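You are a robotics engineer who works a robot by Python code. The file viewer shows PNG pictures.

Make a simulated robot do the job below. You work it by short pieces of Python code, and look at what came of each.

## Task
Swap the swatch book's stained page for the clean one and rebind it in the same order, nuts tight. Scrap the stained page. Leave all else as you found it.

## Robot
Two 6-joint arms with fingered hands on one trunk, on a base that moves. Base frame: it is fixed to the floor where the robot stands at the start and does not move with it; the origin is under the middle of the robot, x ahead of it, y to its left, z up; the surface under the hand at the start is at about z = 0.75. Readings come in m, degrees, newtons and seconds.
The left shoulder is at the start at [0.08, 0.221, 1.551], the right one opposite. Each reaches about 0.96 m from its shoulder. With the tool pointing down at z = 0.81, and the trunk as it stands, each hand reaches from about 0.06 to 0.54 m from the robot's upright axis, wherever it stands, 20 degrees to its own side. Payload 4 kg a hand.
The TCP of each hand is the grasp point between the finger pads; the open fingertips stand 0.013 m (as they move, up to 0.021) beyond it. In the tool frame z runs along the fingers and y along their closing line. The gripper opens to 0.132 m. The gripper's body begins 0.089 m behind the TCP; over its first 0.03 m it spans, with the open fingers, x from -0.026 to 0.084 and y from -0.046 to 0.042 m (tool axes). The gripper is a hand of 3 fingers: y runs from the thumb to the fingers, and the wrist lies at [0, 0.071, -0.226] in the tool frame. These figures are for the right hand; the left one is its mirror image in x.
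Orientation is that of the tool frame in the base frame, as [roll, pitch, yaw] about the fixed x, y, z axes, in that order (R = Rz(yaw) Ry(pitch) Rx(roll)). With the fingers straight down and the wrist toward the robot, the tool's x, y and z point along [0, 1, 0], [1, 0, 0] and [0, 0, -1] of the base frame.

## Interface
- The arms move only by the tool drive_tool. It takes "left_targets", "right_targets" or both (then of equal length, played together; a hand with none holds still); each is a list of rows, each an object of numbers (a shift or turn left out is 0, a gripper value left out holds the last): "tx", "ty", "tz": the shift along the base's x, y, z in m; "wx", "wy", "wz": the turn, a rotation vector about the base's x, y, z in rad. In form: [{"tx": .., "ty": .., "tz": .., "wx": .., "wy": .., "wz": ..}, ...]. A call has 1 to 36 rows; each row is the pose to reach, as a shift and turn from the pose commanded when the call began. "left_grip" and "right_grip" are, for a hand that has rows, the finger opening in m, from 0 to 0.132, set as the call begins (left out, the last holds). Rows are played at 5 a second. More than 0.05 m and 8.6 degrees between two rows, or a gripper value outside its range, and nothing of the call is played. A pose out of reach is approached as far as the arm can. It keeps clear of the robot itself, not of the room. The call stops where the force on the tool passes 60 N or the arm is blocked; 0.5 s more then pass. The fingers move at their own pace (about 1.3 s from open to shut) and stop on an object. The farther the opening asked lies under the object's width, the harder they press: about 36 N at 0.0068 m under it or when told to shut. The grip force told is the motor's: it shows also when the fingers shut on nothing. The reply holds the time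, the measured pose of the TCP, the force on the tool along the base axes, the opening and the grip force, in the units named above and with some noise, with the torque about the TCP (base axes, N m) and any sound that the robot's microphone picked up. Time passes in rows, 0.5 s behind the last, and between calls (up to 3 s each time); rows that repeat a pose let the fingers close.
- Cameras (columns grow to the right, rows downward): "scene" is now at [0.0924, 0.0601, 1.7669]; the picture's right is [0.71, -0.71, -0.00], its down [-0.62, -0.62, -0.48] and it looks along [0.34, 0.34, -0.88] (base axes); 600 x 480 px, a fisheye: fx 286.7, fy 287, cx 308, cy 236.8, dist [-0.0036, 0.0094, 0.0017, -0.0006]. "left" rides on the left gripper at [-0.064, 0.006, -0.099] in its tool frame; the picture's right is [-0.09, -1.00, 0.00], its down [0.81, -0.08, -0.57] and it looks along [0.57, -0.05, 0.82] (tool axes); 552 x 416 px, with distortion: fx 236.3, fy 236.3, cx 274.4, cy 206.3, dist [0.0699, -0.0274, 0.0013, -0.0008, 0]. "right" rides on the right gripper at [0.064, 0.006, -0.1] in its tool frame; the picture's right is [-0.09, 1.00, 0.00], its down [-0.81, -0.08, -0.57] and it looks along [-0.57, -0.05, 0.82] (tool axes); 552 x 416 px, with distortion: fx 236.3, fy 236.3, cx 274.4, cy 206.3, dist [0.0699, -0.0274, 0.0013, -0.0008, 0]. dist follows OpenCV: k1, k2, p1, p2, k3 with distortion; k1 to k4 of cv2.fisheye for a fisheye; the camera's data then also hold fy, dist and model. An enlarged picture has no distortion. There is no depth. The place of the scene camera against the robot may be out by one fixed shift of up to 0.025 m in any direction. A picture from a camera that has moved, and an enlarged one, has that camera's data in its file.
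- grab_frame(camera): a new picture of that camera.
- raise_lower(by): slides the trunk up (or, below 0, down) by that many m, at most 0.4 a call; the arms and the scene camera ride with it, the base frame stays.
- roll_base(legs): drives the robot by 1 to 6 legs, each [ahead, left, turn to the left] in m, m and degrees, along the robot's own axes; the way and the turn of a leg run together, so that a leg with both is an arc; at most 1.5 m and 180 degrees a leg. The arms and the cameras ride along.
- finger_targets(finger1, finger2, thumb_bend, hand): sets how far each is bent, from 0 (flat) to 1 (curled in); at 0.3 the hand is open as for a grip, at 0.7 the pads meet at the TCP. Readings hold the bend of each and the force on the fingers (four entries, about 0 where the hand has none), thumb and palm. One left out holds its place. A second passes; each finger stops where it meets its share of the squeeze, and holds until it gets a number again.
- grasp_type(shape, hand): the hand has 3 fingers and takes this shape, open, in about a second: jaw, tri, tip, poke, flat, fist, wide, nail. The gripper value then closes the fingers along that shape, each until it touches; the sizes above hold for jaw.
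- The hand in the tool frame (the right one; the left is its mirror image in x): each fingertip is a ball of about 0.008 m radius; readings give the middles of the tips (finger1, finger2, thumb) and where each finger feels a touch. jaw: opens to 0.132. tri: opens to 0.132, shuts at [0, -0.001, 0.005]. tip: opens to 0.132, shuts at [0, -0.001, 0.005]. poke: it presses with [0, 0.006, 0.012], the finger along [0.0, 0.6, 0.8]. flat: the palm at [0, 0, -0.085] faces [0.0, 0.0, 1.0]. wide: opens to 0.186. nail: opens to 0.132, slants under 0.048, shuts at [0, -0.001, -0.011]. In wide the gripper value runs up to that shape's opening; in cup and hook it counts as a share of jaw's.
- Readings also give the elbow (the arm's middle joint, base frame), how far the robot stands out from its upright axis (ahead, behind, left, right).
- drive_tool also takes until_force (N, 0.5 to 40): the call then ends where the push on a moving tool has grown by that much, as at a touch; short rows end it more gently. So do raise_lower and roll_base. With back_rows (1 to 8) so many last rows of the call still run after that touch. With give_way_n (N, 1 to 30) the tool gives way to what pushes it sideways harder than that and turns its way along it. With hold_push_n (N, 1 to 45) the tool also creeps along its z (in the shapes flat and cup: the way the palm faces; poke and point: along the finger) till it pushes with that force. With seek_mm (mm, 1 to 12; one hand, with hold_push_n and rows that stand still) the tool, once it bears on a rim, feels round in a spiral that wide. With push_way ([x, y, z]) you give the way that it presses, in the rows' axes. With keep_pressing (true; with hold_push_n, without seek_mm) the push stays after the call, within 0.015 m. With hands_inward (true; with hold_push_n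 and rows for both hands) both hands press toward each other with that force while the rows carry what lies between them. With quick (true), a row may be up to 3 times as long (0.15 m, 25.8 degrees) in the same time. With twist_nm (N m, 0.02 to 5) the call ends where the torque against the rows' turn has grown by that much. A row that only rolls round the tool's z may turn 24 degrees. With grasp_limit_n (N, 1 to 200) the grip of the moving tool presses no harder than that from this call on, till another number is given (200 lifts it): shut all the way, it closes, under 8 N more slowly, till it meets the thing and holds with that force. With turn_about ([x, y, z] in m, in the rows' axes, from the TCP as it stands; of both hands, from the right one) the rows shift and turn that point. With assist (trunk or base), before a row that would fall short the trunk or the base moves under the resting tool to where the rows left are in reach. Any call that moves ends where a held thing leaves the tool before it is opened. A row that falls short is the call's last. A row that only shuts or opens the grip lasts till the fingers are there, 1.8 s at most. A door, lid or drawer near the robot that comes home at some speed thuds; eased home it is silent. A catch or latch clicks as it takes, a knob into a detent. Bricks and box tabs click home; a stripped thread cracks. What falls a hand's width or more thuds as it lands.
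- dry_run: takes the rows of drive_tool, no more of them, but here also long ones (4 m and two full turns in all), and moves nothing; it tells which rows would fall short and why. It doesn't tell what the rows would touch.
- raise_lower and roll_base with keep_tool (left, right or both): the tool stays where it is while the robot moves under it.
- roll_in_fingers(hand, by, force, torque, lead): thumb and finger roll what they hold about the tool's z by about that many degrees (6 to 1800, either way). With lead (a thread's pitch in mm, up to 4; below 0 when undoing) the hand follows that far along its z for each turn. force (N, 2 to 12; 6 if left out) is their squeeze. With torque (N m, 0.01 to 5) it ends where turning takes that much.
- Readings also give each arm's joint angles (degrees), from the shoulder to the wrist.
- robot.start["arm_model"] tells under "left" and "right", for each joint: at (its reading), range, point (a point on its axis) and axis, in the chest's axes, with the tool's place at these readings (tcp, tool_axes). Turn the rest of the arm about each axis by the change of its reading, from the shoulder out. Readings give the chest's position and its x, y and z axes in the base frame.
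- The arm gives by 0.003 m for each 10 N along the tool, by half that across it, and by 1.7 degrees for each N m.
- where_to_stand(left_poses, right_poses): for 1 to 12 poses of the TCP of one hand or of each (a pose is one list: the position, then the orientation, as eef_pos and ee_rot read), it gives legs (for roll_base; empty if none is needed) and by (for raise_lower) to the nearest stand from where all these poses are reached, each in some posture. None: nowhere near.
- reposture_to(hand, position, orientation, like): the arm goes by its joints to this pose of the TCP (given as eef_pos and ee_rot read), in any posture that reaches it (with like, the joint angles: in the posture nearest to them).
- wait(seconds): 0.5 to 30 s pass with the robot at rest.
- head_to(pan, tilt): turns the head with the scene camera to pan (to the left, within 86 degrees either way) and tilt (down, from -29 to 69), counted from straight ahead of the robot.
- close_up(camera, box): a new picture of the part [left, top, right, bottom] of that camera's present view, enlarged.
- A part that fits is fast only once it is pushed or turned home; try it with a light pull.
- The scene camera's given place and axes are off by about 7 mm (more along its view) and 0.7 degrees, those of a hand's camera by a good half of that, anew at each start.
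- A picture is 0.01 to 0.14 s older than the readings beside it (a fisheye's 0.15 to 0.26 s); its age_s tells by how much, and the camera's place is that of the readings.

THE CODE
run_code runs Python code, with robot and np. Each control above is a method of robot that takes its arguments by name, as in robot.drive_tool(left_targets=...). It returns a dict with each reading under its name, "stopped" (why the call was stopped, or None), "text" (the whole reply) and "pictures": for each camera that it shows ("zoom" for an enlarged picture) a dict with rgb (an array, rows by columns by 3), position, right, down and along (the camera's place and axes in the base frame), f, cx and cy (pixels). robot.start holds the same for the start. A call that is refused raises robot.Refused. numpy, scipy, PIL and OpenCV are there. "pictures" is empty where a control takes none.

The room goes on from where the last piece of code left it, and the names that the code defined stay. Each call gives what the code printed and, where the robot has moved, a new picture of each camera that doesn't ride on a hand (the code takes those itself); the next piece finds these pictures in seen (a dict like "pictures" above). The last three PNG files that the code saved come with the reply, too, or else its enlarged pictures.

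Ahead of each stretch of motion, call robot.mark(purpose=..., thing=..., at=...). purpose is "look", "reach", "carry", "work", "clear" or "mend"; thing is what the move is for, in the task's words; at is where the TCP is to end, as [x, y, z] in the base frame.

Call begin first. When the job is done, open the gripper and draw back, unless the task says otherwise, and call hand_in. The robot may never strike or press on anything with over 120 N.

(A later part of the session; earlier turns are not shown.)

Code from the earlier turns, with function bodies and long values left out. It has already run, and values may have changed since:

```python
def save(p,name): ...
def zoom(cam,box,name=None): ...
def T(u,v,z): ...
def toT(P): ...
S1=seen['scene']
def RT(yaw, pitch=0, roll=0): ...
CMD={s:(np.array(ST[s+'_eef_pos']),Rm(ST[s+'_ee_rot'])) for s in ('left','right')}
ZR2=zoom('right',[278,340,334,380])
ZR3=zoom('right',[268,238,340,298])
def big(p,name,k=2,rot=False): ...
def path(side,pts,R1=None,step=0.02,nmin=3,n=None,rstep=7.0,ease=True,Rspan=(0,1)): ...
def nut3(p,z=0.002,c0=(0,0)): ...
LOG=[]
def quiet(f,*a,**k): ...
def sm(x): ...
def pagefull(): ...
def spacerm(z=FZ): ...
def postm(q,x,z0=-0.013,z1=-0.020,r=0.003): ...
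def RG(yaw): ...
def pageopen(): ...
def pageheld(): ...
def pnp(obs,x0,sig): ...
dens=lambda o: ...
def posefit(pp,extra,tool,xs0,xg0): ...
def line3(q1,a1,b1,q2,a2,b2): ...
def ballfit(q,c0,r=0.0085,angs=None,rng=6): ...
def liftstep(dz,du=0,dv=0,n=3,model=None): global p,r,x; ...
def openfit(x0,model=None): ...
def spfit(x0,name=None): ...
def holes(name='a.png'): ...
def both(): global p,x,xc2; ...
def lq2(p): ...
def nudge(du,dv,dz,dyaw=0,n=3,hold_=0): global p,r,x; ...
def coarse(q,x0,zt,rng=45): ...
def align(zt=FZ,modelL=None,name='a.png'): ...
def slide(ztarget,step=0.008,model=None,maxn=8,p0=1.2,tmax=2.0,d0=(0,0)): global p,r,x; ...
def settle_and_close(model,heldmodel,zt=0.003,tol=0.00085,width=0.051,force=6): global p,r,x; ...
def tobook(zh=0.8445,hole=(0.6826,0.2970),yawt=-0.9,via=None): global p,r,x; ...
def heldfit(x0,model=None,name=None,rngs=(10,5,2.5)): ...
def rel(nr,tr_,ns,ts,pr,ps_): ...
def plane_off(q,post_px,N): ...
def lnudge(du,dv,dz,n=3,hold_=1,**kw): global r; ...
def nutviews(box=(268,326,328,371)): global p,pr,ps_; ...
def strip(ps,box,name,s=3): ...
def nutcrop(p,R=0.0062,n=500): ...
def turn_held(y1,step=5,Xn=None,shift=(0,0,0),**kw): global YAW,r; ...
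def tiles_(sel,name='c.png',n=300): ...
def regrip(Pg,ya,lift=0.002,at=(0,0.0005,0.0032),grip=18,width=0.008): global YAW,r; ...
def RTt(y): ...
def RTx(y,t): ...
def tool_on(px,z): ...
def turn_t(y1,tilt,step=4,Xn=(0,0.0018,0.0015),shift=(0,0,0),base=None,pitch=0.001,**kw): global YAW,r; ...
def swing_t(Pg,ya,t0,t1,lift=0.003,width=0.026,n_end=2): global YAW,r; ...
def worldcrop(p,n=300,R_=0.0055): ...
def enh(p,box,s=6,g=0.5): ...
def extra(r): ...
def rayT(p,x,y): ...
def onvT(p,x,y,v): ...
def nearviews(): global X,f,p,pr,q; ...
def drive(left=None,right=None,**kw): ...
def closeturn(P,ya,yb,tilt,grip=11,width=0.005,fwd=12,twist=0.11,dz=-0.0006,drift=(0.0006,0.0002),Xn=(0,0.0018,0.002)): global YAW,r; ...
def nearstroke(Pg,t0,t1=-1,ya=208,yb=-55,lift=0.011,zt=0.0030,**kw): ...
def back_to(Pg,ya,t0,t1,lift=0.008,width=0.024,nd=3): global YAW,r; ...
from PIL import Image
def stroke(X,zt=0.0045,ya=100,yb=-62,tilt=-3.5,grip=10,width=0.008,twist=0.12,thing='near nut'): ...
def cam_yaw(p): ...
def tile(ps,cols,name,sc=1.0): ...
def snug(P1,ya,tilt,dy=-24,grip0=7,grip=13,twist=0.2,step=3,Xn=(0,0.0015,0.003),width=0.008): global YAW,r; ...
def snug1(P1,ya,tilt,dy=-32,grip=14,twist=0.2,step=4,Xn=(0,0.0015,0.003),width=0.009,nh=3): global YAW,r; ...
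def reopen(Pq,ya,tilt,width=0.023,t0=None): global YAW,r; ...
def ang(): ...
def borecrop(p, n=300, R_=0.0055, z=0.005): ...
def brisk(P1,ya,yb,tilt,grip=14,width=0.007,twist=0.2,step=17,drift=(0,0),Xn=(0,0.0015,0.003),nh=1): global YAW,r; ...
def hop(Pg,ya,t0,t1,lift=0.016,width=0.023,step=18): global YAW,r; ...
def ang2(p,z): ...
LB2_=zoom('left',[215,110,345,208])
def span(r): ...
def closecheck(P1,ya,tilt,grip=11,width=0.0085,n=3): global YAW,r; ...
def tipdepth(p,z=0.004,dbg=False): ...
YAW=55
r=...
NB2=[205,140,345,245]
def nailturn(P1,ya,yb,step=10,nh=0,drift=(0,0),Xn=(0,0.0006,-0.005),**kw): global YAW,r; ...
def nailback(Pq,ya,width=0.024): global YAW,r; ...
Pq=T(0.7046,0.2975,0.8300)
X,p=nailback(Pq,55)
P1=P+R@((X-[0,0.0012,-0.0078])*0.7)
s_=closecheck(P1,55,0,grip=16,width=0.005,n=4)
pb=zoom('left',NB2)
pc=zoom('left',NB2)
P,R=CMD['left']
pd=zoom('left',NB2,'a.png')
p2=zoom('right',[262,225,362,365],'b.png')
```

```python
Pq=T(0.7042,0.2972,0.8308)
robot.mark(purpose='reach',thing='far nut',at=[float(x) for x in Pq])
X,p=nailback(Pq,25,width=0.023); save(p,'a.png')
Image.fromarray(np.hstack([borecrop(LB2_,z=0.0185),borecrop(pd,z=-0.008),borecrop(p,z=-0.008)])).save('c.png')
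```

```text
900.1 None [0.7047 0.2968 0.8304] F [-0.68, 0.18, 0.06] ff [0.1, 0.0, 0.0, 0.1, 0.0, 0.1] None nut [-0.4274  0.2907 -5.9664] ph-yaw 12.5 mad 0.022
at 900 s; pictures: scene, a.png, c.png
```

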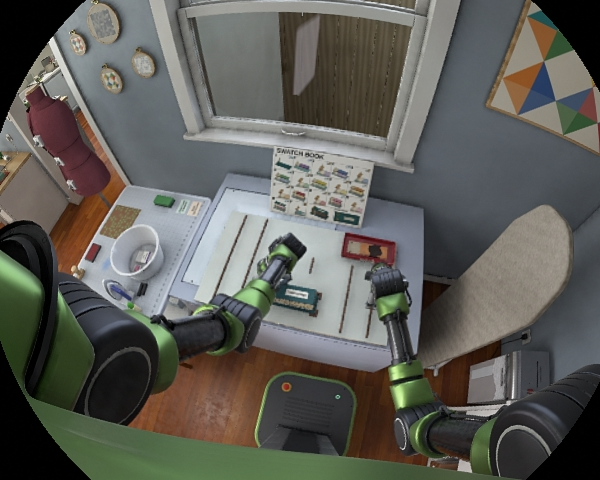

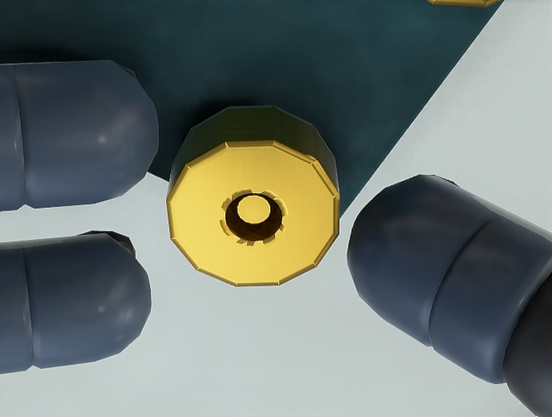

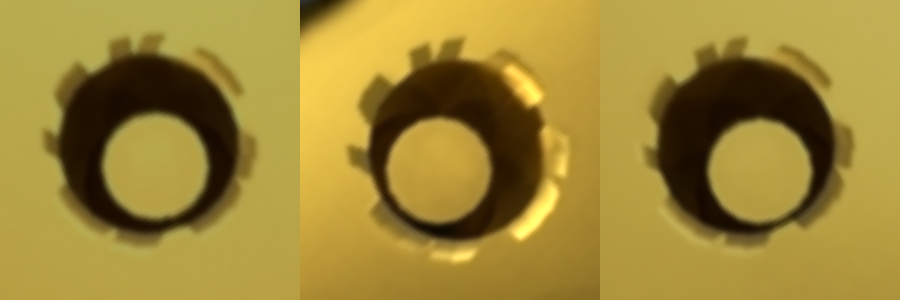

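```python
P,R=CMD['left']
P1=P+R@((X-[0,0.0012,-0.0080])*[0.7,0.7,0.8]); print(toT(P1))
robot.mark(purpose='work',thing='far nut',at=[float(x) for x in P1])
s_=closecheck(P1,25,0,grip=24,width=0.004,n=4); print(r['left_fingertips'])
pb=zoom('left',NB2)
if s_>23.5 and np.linalg.norm(r['left_wrist_force'])<7:
    nailturn(P1,25,-11,step=4,Xn=(0,0.0012,-0.005),drift=(-0.0003,0.0001),twist_nm=0.28)
pc=zoom('left',NB2); tile([pb,pc],2,'a.png')
p2=zoom('right',[262,225,362,365],'b.png')
Image.fromarray(np.hstack([borecrop(LB2_,z=0.0185),borecrop(p,z=-0.006),borecrop(pb,z=-0.008),borecrop(pc,z=-0.008)])).save('c.png')
```

```text
[0.7037 0.2977 0.8292]
closed t 901.1 span 28.6 read [0.7035 0.2993 0.8293] F [-0.3, -0.2, 0.5] M [-0.05, -0.02, -0.01] w 0.0134 gf 16.5 ff [9.1, 4.9, 0.0, 0.0, 14.2, 0.0] touch [[-0.0079, 0.009, -0.0049], [0.0071, 0.0074, -0.0055], [-0.0013, -0.0093, -0.011]] None
[[-0.0123, 0.0146, -0.0111], [0.0106, 0.0124, -0.0108], [0.0006, -0.0151, -0.0127]]
turned to -11.0 t 904.3 None span 23.2 read [0.706  0.2969 0.833 ] F [1.7, -0.2, 7.8] M [0.1, -0.02, 0.25] w 0.0089 gf 24.3 ff [15.0, 21.6, 0.0, 0.0, 28.5, 0.0] tips [[-0.0123, 0.0151, -0.0101], [0.0125, 0.0068, -0.0116], [0.0002, -0.0123, -0.0155]] touch [[-0.0064, 0.0111, -0.0034], [0.0068, 0.0034, -0.0066], [0.0004, -0.0091, -0.0057]]
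at 904 s; pictures: scene, a.png, b.png, c.png
```

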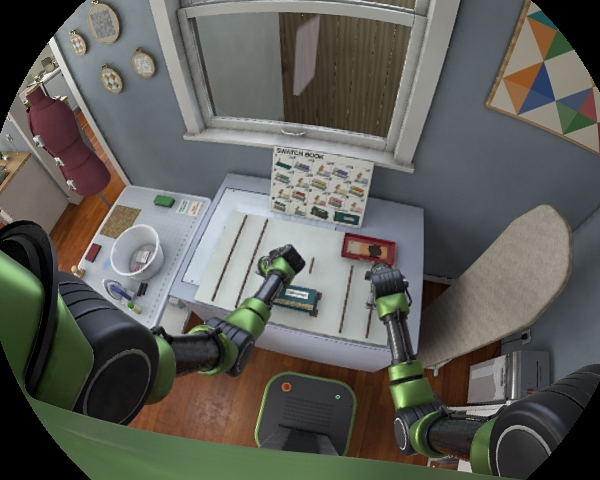

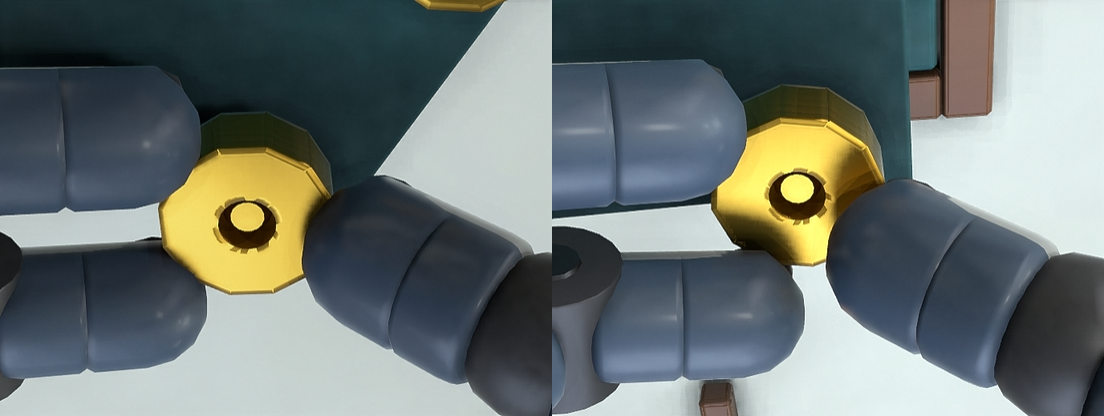

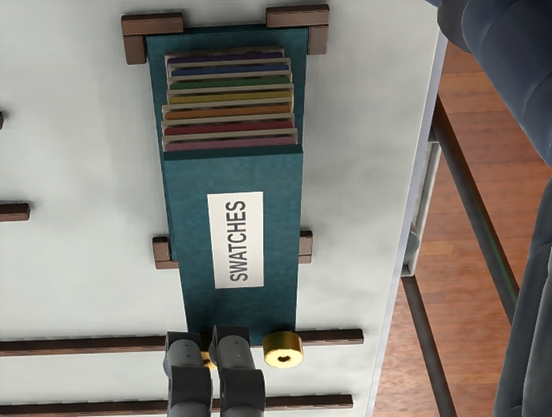

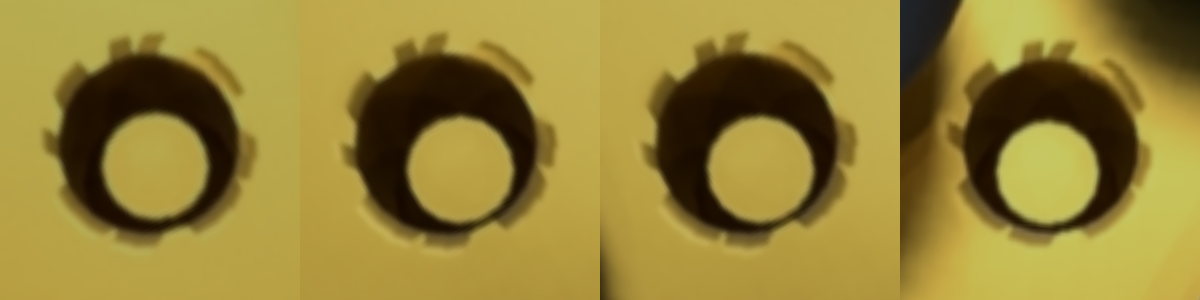

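```python
P,R=CMD['left']; Pg=T(0.6622,0.2986,0.8305); zt=0.847
robot.mark(purpose='clear',thing='far nut',at=[float(P[0]),float(P[1]),zt])
r=quiet(drive,left=[(P+[0,0,0.001],R),(P+[0,0,0.002],R),(P+[0,0,0.003],R)]+[(np.r_[P[:2],z_],R) for z_ in (0.838,0.845)],left_grip=0.025)
print(r['t'],r['stopped'],toT(r['left_eef_pos']),r['left_wrist_force'],r.get('left_touch'))
pf=zoom('left',[215,110,345,208]); print('far',ang2(pf,0.008))
robot.mark(purpose='reach',thing='near nut',at=[float(x) for x in Pg])
ps=path('left',[(0.695,0.2978,0.849),(0.6622,0.2986,0.848),(0.6622,0.2986,0.8305)],R1=RT(25),step=0.008,Rspan=(0,0.65))
r=quiet(drive,left=ps+[ps[-1]]); YAW=25
p=zoom('left',NB2,'a.png'); X,a_,y_,m_=ang2(p,-0.007); LOG.append((toT(Pg+RT(25)@X*1e-3),p)); X=X*1e-3
print(r['t'],r['stopped'],toT(r['left_eef_pos']),r['left_wrist_force'],r.get('left_touch'),'near',X*1e3,a_,m_)
Image.fromarray(np.hstack([borecrop(LB2_,z=0.0185),borecrop(pf,z=0.008),borecrop(LOG[77][1]),borecrop(p,z=-0.007)])).save('c.png')
p2=zoom('right',[262,225,362,365],'b.png')
```

```text
905.7 None [0.705  0.2969 0.8453] [0.0, 0.5, 0.4] None
far (array([-1.2713,  0.8425,  7.0574]), np.float64(24.052727538038685), np.float64(-11.053108416826944), np.float64(0.011913966483558663))
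908.2 None [0.6632 0.298  0.8293] [0.0, 0.4, 0.1] None near [-1.1154  1.0639 -6.6356] 18.368175463769234 0.012682175193685918
at 908 s; pictures: scene, a.png, c.png, b.png
```

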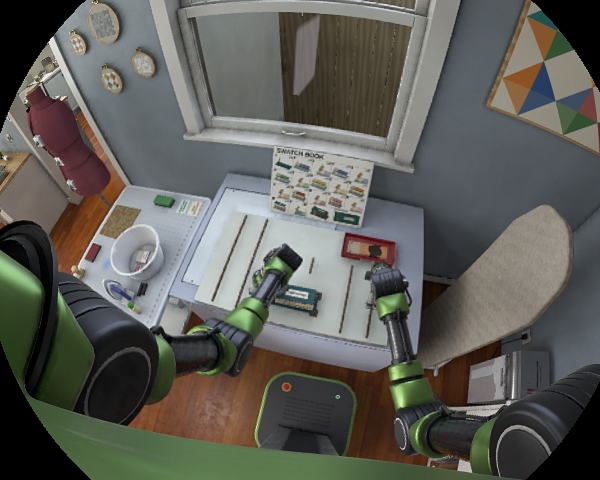

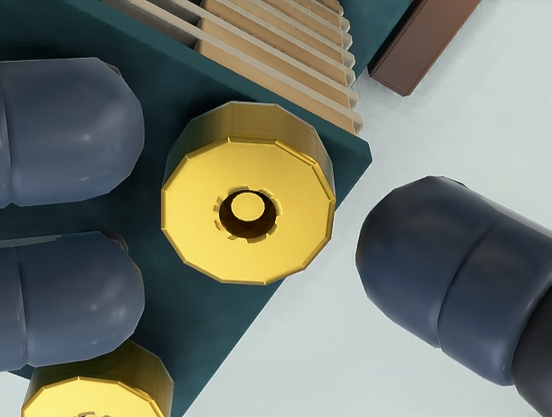

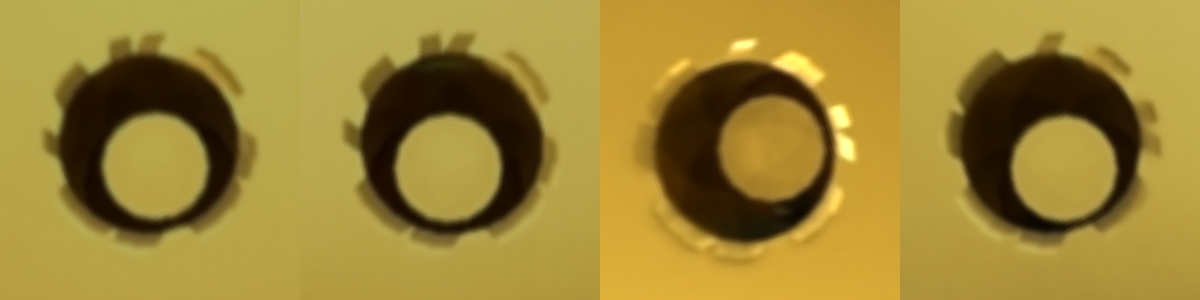

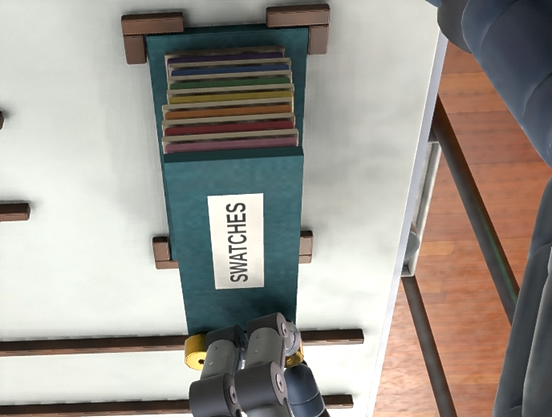

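```python
P,R=CMD['left']
P1=P+R@((X-[0,0.0012,-0.0083])*[0.7,0.7,0.8]); print(toT(P1))
robot.mark(purpose='work',thing='near nut',at=[float(x) for x in P1])
s_=closecheck(P1,25,0,grip=24,width=0.004,n=4); print(r['left_fingertips'])
pb=zoom('left',NB2)
if s_>23.5 and np.linalg.norm(r['left_wrist_force'])<7:
    nailturn(P1,25,-11,step=4,Xn=(0,0.0012,-0.005),drift=(-0.0006,0.0001),twist_nm=0.28)
pc=zoom('left',NB2); tile([pb,pc],2,'a.png')
p2=zoom('right',[262,225,362,365],'b.png')
Image.fromarray(np.hstack([borecrop(p,z=-0.007),borecrop(pb,z=-0.008),borecrop(pc,z=-0.007)])).save('c.png')
```

```text
[0.6615 0.2984 0.8292]
closed t 909.5 span 30.1 read [0.6615 0.2983 0.8284] F [0.4, 0.4, 0.7] M [-0.2, -0.08, -0.05] w 0.0124 gf 23.3 ff [12.1, 11.1, 0.1, 0.0, 22.3, 0.0] touch [[-0.0068, 0.0092, -0.004], [0.0061, 0.0097, -0.0042], [0.0, -0.0094, -0.0118]] None
[[-0.0127, 0.0139, -0.0102], [0.0119, 0.0143, -0.0101], [-0.0002, -0.016, -0.0136]]
turned to 1.9 t 911.8 stopped in row 7 (left hand): the torque grew by the amount asked; the commanded pose is now the measured one span 23.6 read [0.6622 0.2992 0.8322] F [-0.8, 0.9, 2.1] M [0.18, 0.01, -0.06] w 0.0101 gf 23.8 ff [16.1, 12.3, 0.0, 0.0, 27.8, 0.0] tips [[-0.0127, 0.0139, -0.0102], [0.0112, 0.012, -0.0107], [0.0001, -0.0106, -0.0152]] touch [[-0.0075, 0.009, -0.0031], [0.0071, 0.0059, -0.0024], [0.0016, -0.0088, -0.0072]]
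at 912 s; pictures: scene, a.png, b.png, c.png
```

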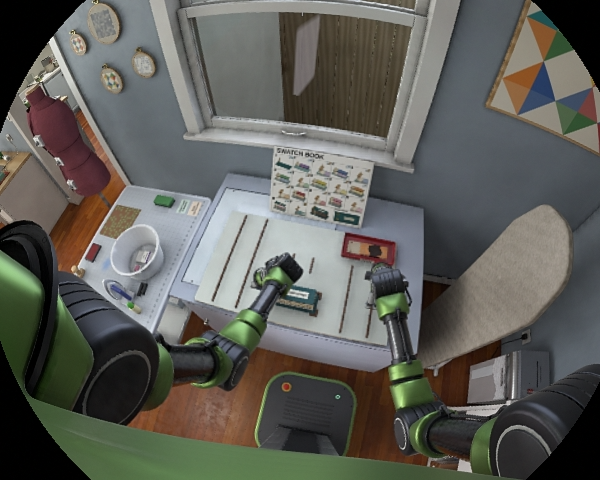

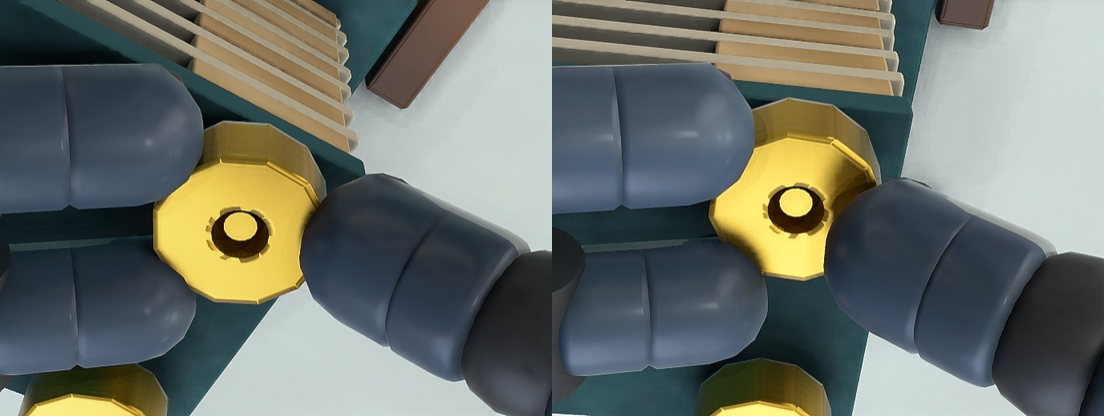

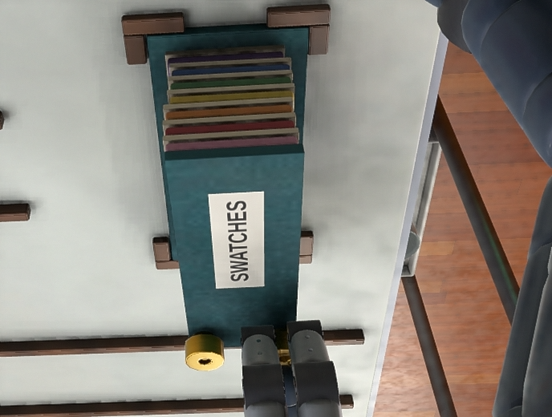

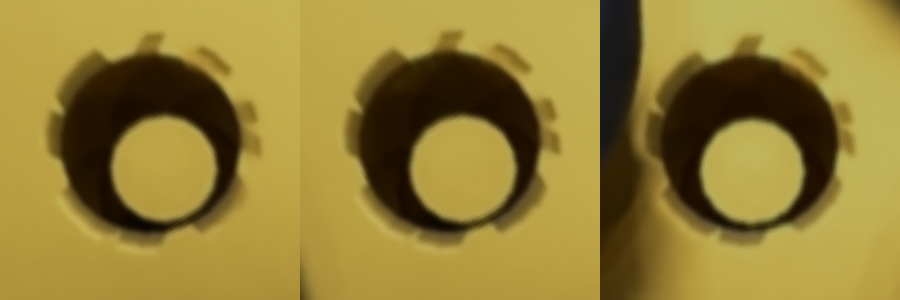

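```python
P,R=CMD['left']; print(toT(P),YAW)
Pc=P-[0,0,0.001]
robot.mark(purpose='work',thing='near nut',at=[float(x) for x in Pc])
nailturn(Pc,YAW,YAW-16,step=3.3,Xn=(0,0.0015,-0.005),twist_nm=0.34)
pd=zoom('left',NB2,'a.png')
p2=zoom('right',[262,225,362,365],'b.png')
Image.fromarray(np.hstack([borecrop(p,z=-0.007),borecrop(pc,z=-0.006),borecrop(pd,z=-0.006)])).save('c.png')
```

```text
[0.6622 0.2992 0.8322] 1.9000000000000057
turned to -6.1 t 913.1 stopped in row 4 (left hand): the torque grew by the amount asked; the commanded pose is now the measured one span 25.1 read [0.664  0.2986 0.8338] F [-1.0, -1.0, 5.2] M [0.25, -0.02, 0.0] w 0.0095 gf 24.2 ff [13.3, 11.9, 0.1, 0.0, 29.5, 0.0] tips [[-0.0127, 0.0139, -0.0102], [0.012, 0.011, -0.0109], [0.0006, -0.0126, -0.014]] touch [[-0.0072, 0.0085, -0.003], [0.0076, 0.0045, -0.0042], [0.0005, -0.0089, -0.0057]]
at 913 s; pictures: scene, a.png, b.png, c.png
```

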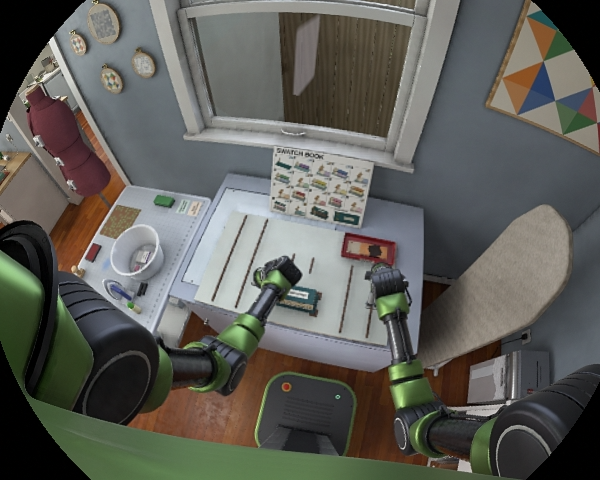

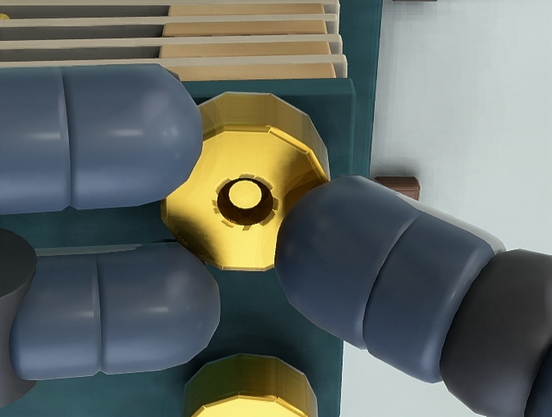

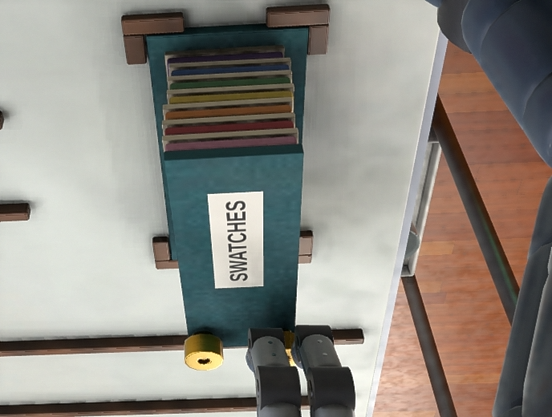

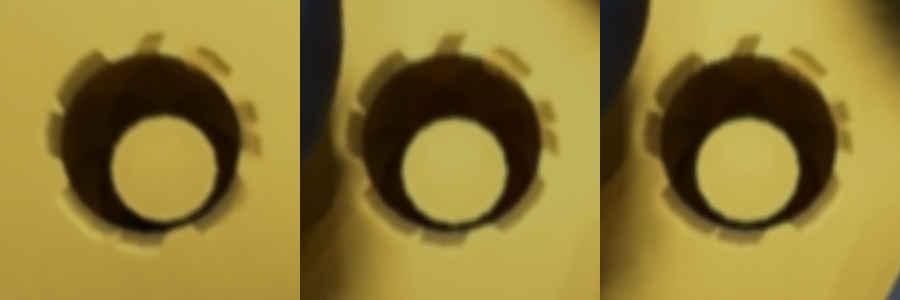

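```python
P,R=CMD['left']; Pt_=toT(P)
robot.mark(purpose='clear',thing='near nut',at=[float(x) for x in T(0.63,0.40,0.95)])
r=quiet(drive,left=[(P,R),(P+[0,0,0.0005],R),(P+[0,0,0.002],R)]+[(np.r_[P[:2],z_],R) for z_ in (0.841,0.851,0.862)],left_grip=0.027)
print(r['t'],r['stopped'],toT(r['left_eef_pos']),r['left_wrist_force'],r.get('left_touch'))
pn_=zoom('left',[225,115,335,198]); print('near',ang2(pn_,0.024),tipdepth(pn_,0.024))
pb2=zoom('left',[170,110,390,276],'a.png')
ps=path('left',[(Pt_[0],Pt_[1]+0.005,0.90),(0.63,0.40,0.95)],R1=RT(40),step=0.03)
r=drive(left=ps,left_grip=0.08); extra(r)
p2=zoom('right',[255,225,355,365],'b.png')
pz=zoom('scene',[255,268,335,328]); big(pz,'c.png',2)
```

```text
916.5 None [0.663  0.2977 0.8613] [0.2, 0.3, 0.3] None
near (array([-1.2613,  0.8449, 23.1508]), np.float64(18.189257144860925), np.float64(-6.1061977585443685), np.float64(0.009331765977753023)) (np.float64(1.6976444125297978), np.float64(0.0179007738738509), np.float64(3.306687285836528), np.float64(1.9406179147381153))
t 918.7 stopped: None
L T [0.6291 0.4004 0.9475] rot [179.3, 0.0, 50.0] F [-0.7, 0.1, 0.5] M [-0.02, -0.02, 0.02] w 0.0797 gf 0.0 q [7.5, -0.4, 0.0, 91.4, -35.0, -110.3, -64.9]
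at 919 s; pictures: scene, a.png, b.png, c.png
```

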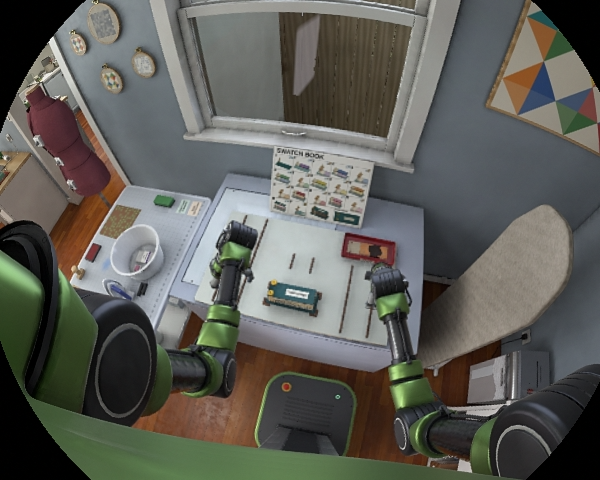

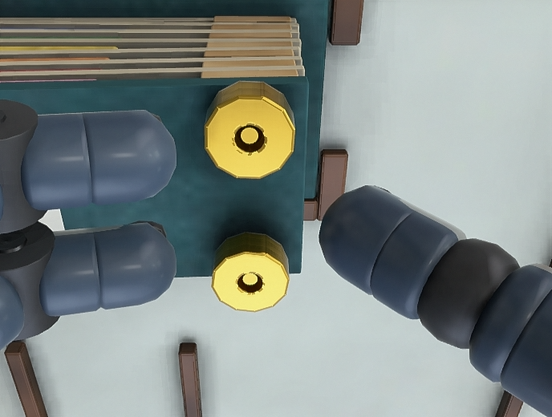

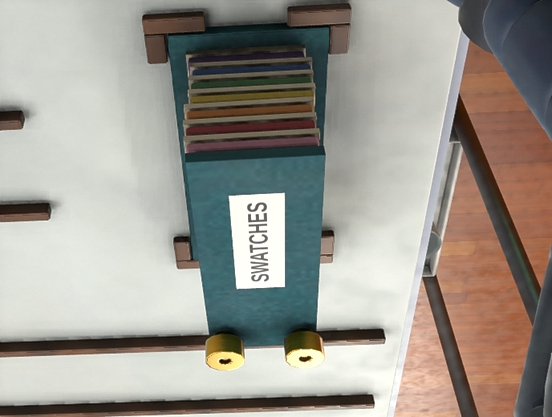

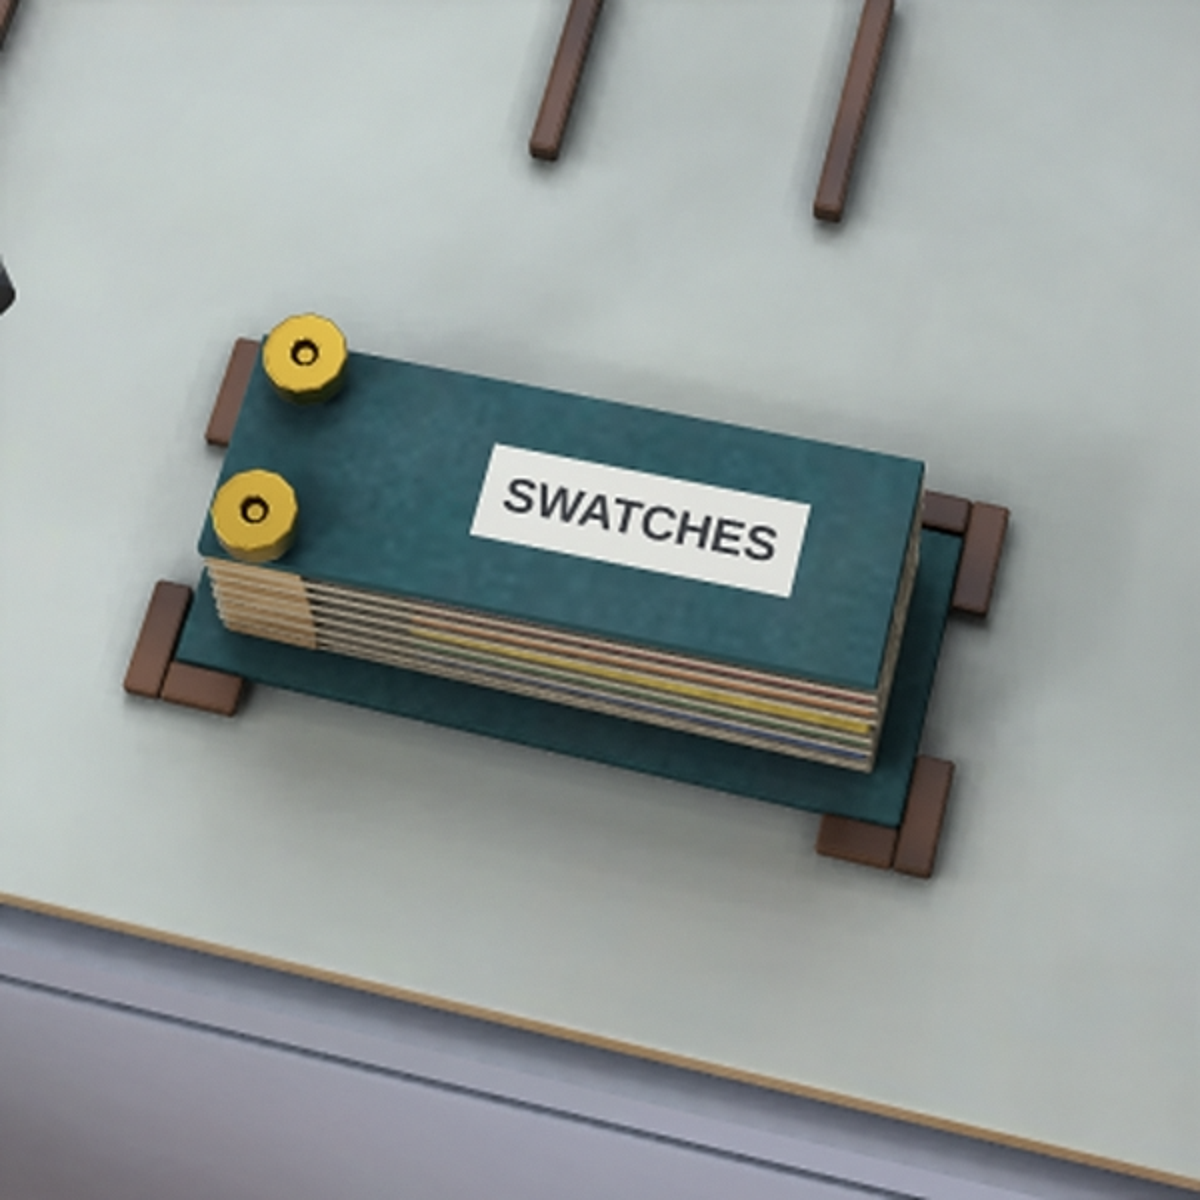

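```python
Xf,ff=nut3(pb2,z=0.024,c0=(0.040,0.004)); print('far',Xf*1e3,(ff['ph']+6.1)%30,ff['mad'])
pe=zoom('right',[278,228,328,285]); pn2=zoom('right',[278,328,328,366])
tile([ZR3,pe,ZR2,pn2],2,'a.png',1.1)
S9=robot.grab_frame(camera='scene')['pictures']['scene']
ims=[Image.fromarray(s['rgb']).resize((900,720)) for s in (S1,S9)]
Image.fromarray(np.hstack([np.array(i) for i in ims])).save('b.png')
pz=zoom('scene',[185,165,435,352]); big(pz,'c.png',2)
```

```text
far [40.3734 -2.6098 24.1597] 24.042732664210845 0.02626361027306852
at 919 s; pictures: a.png, b.png, c.png
```

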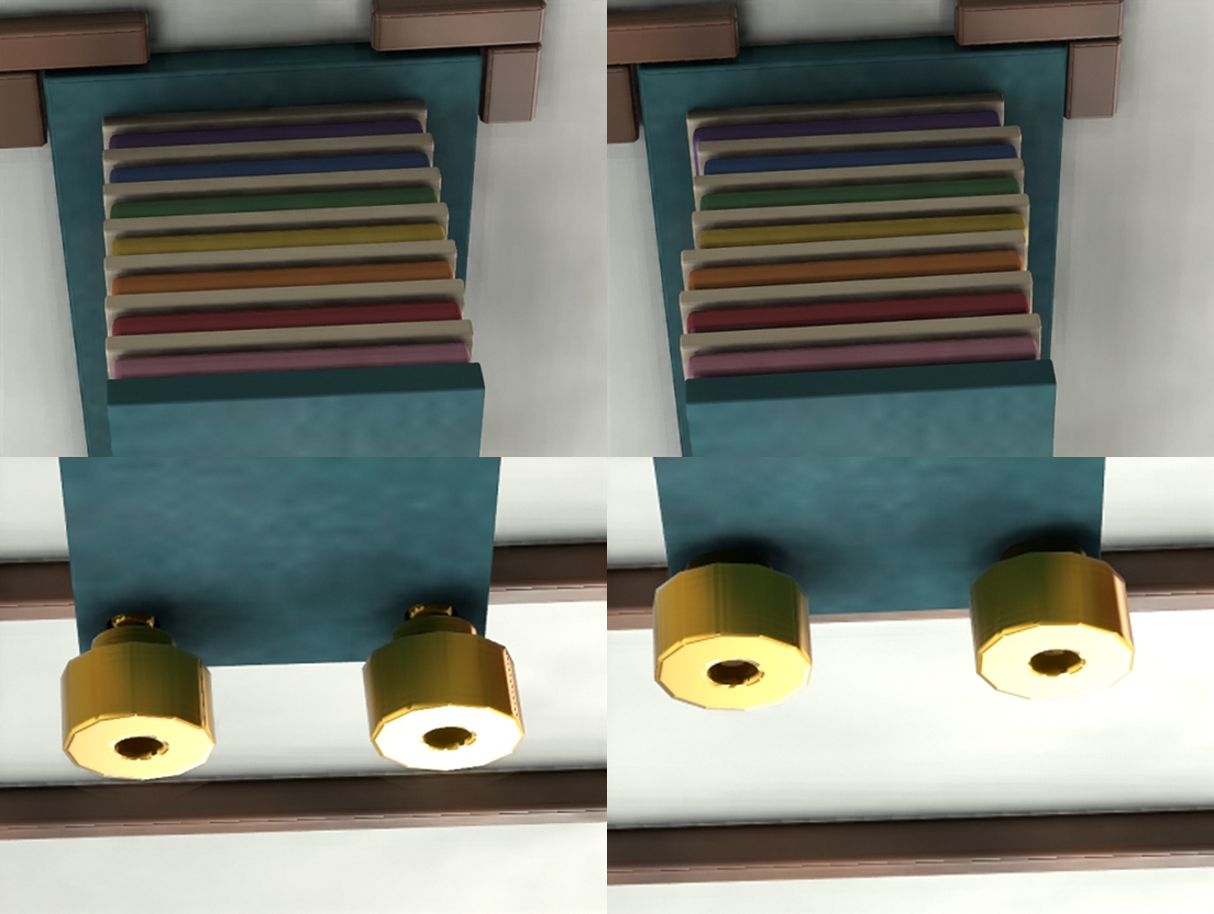

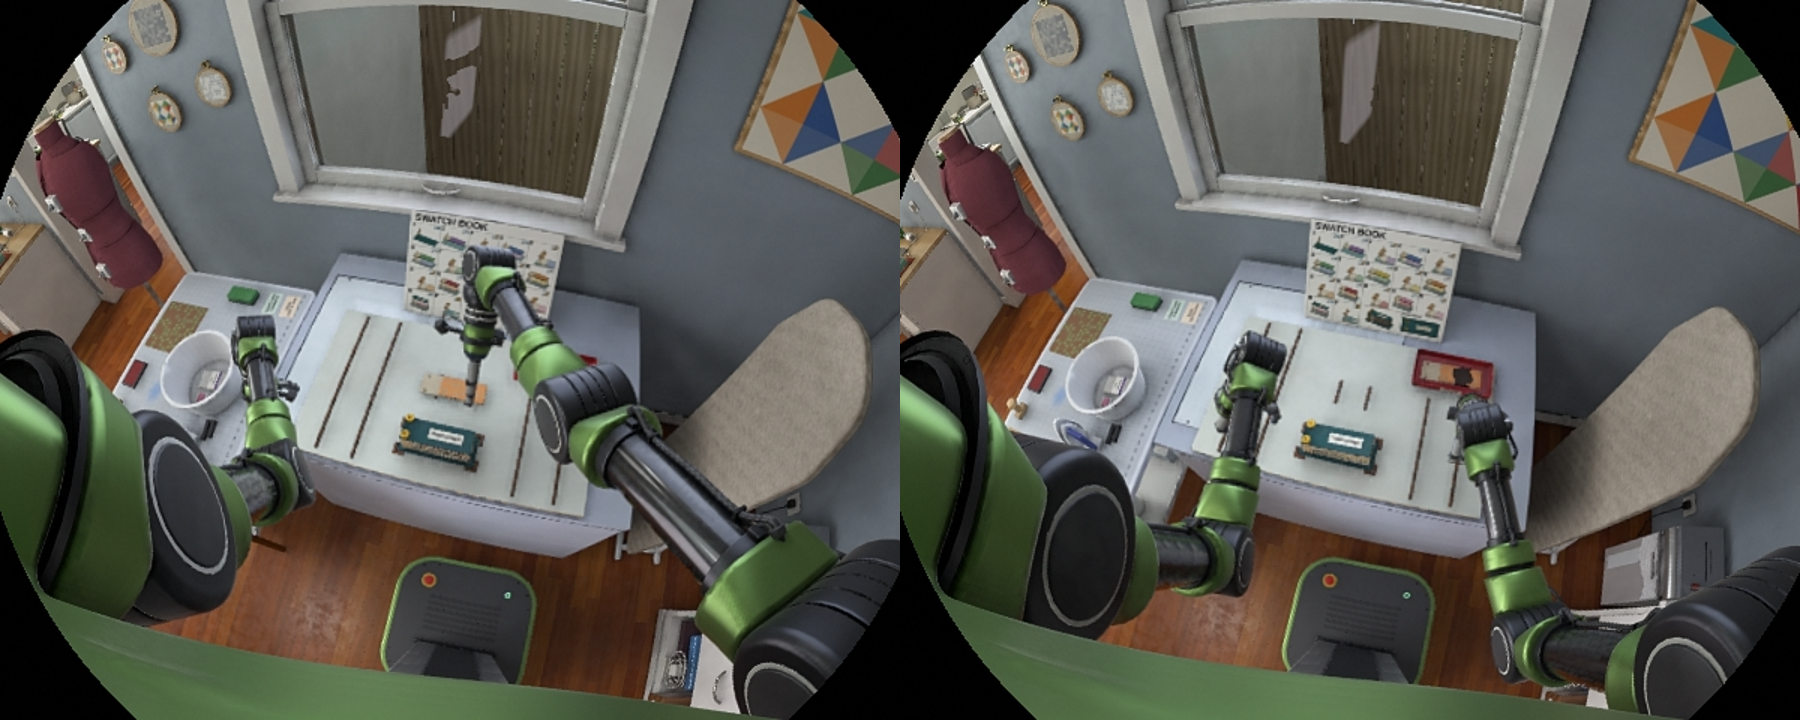

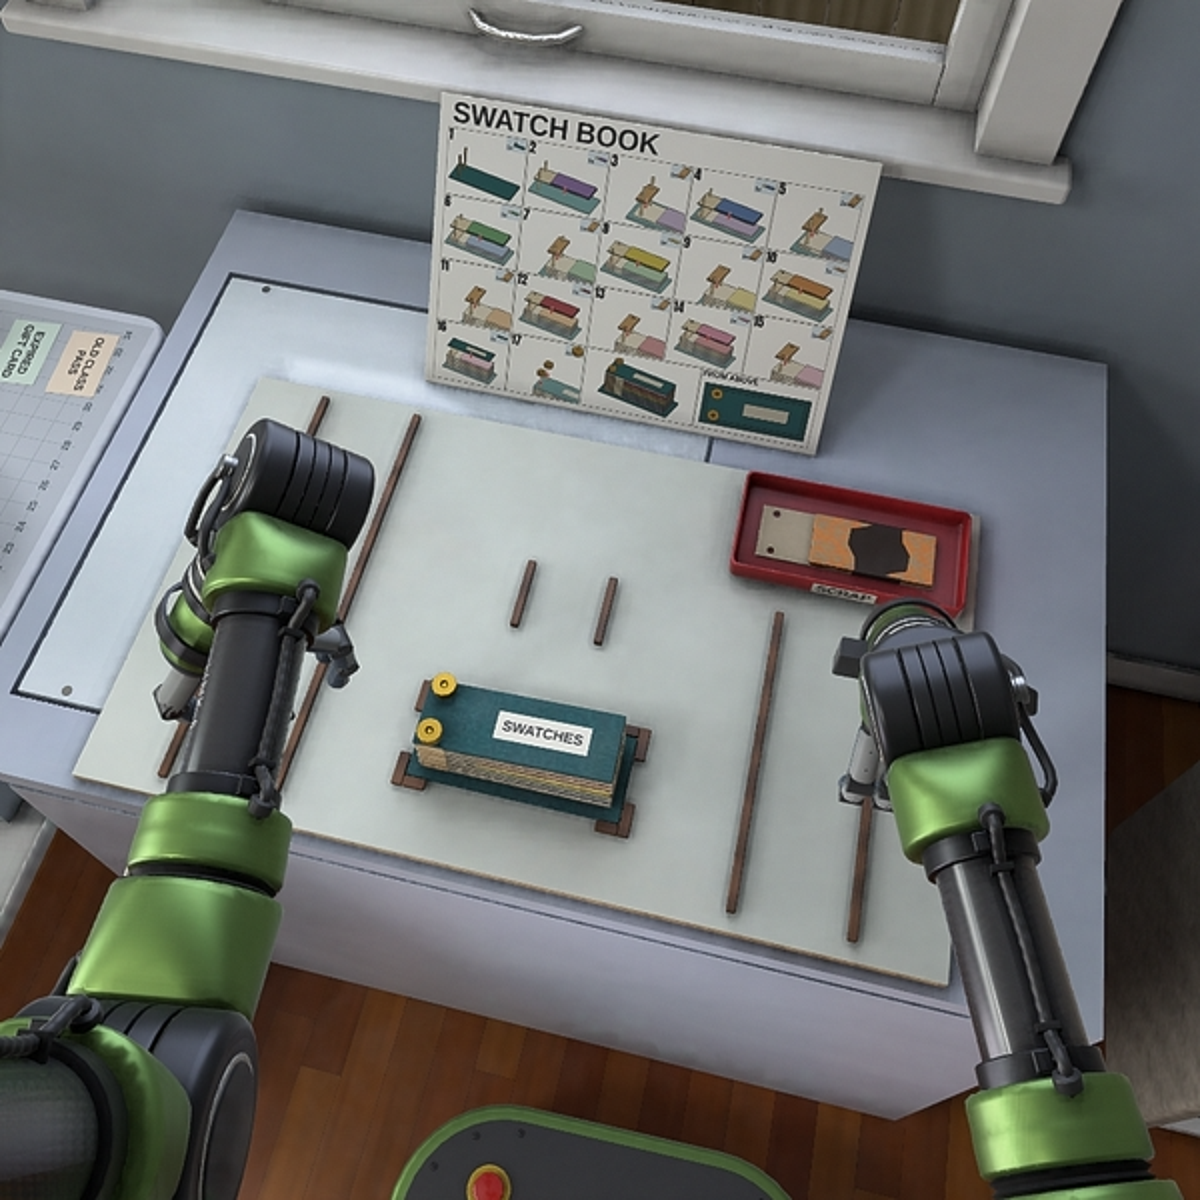

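Request:
hand_in()

```text
Handed in.
```

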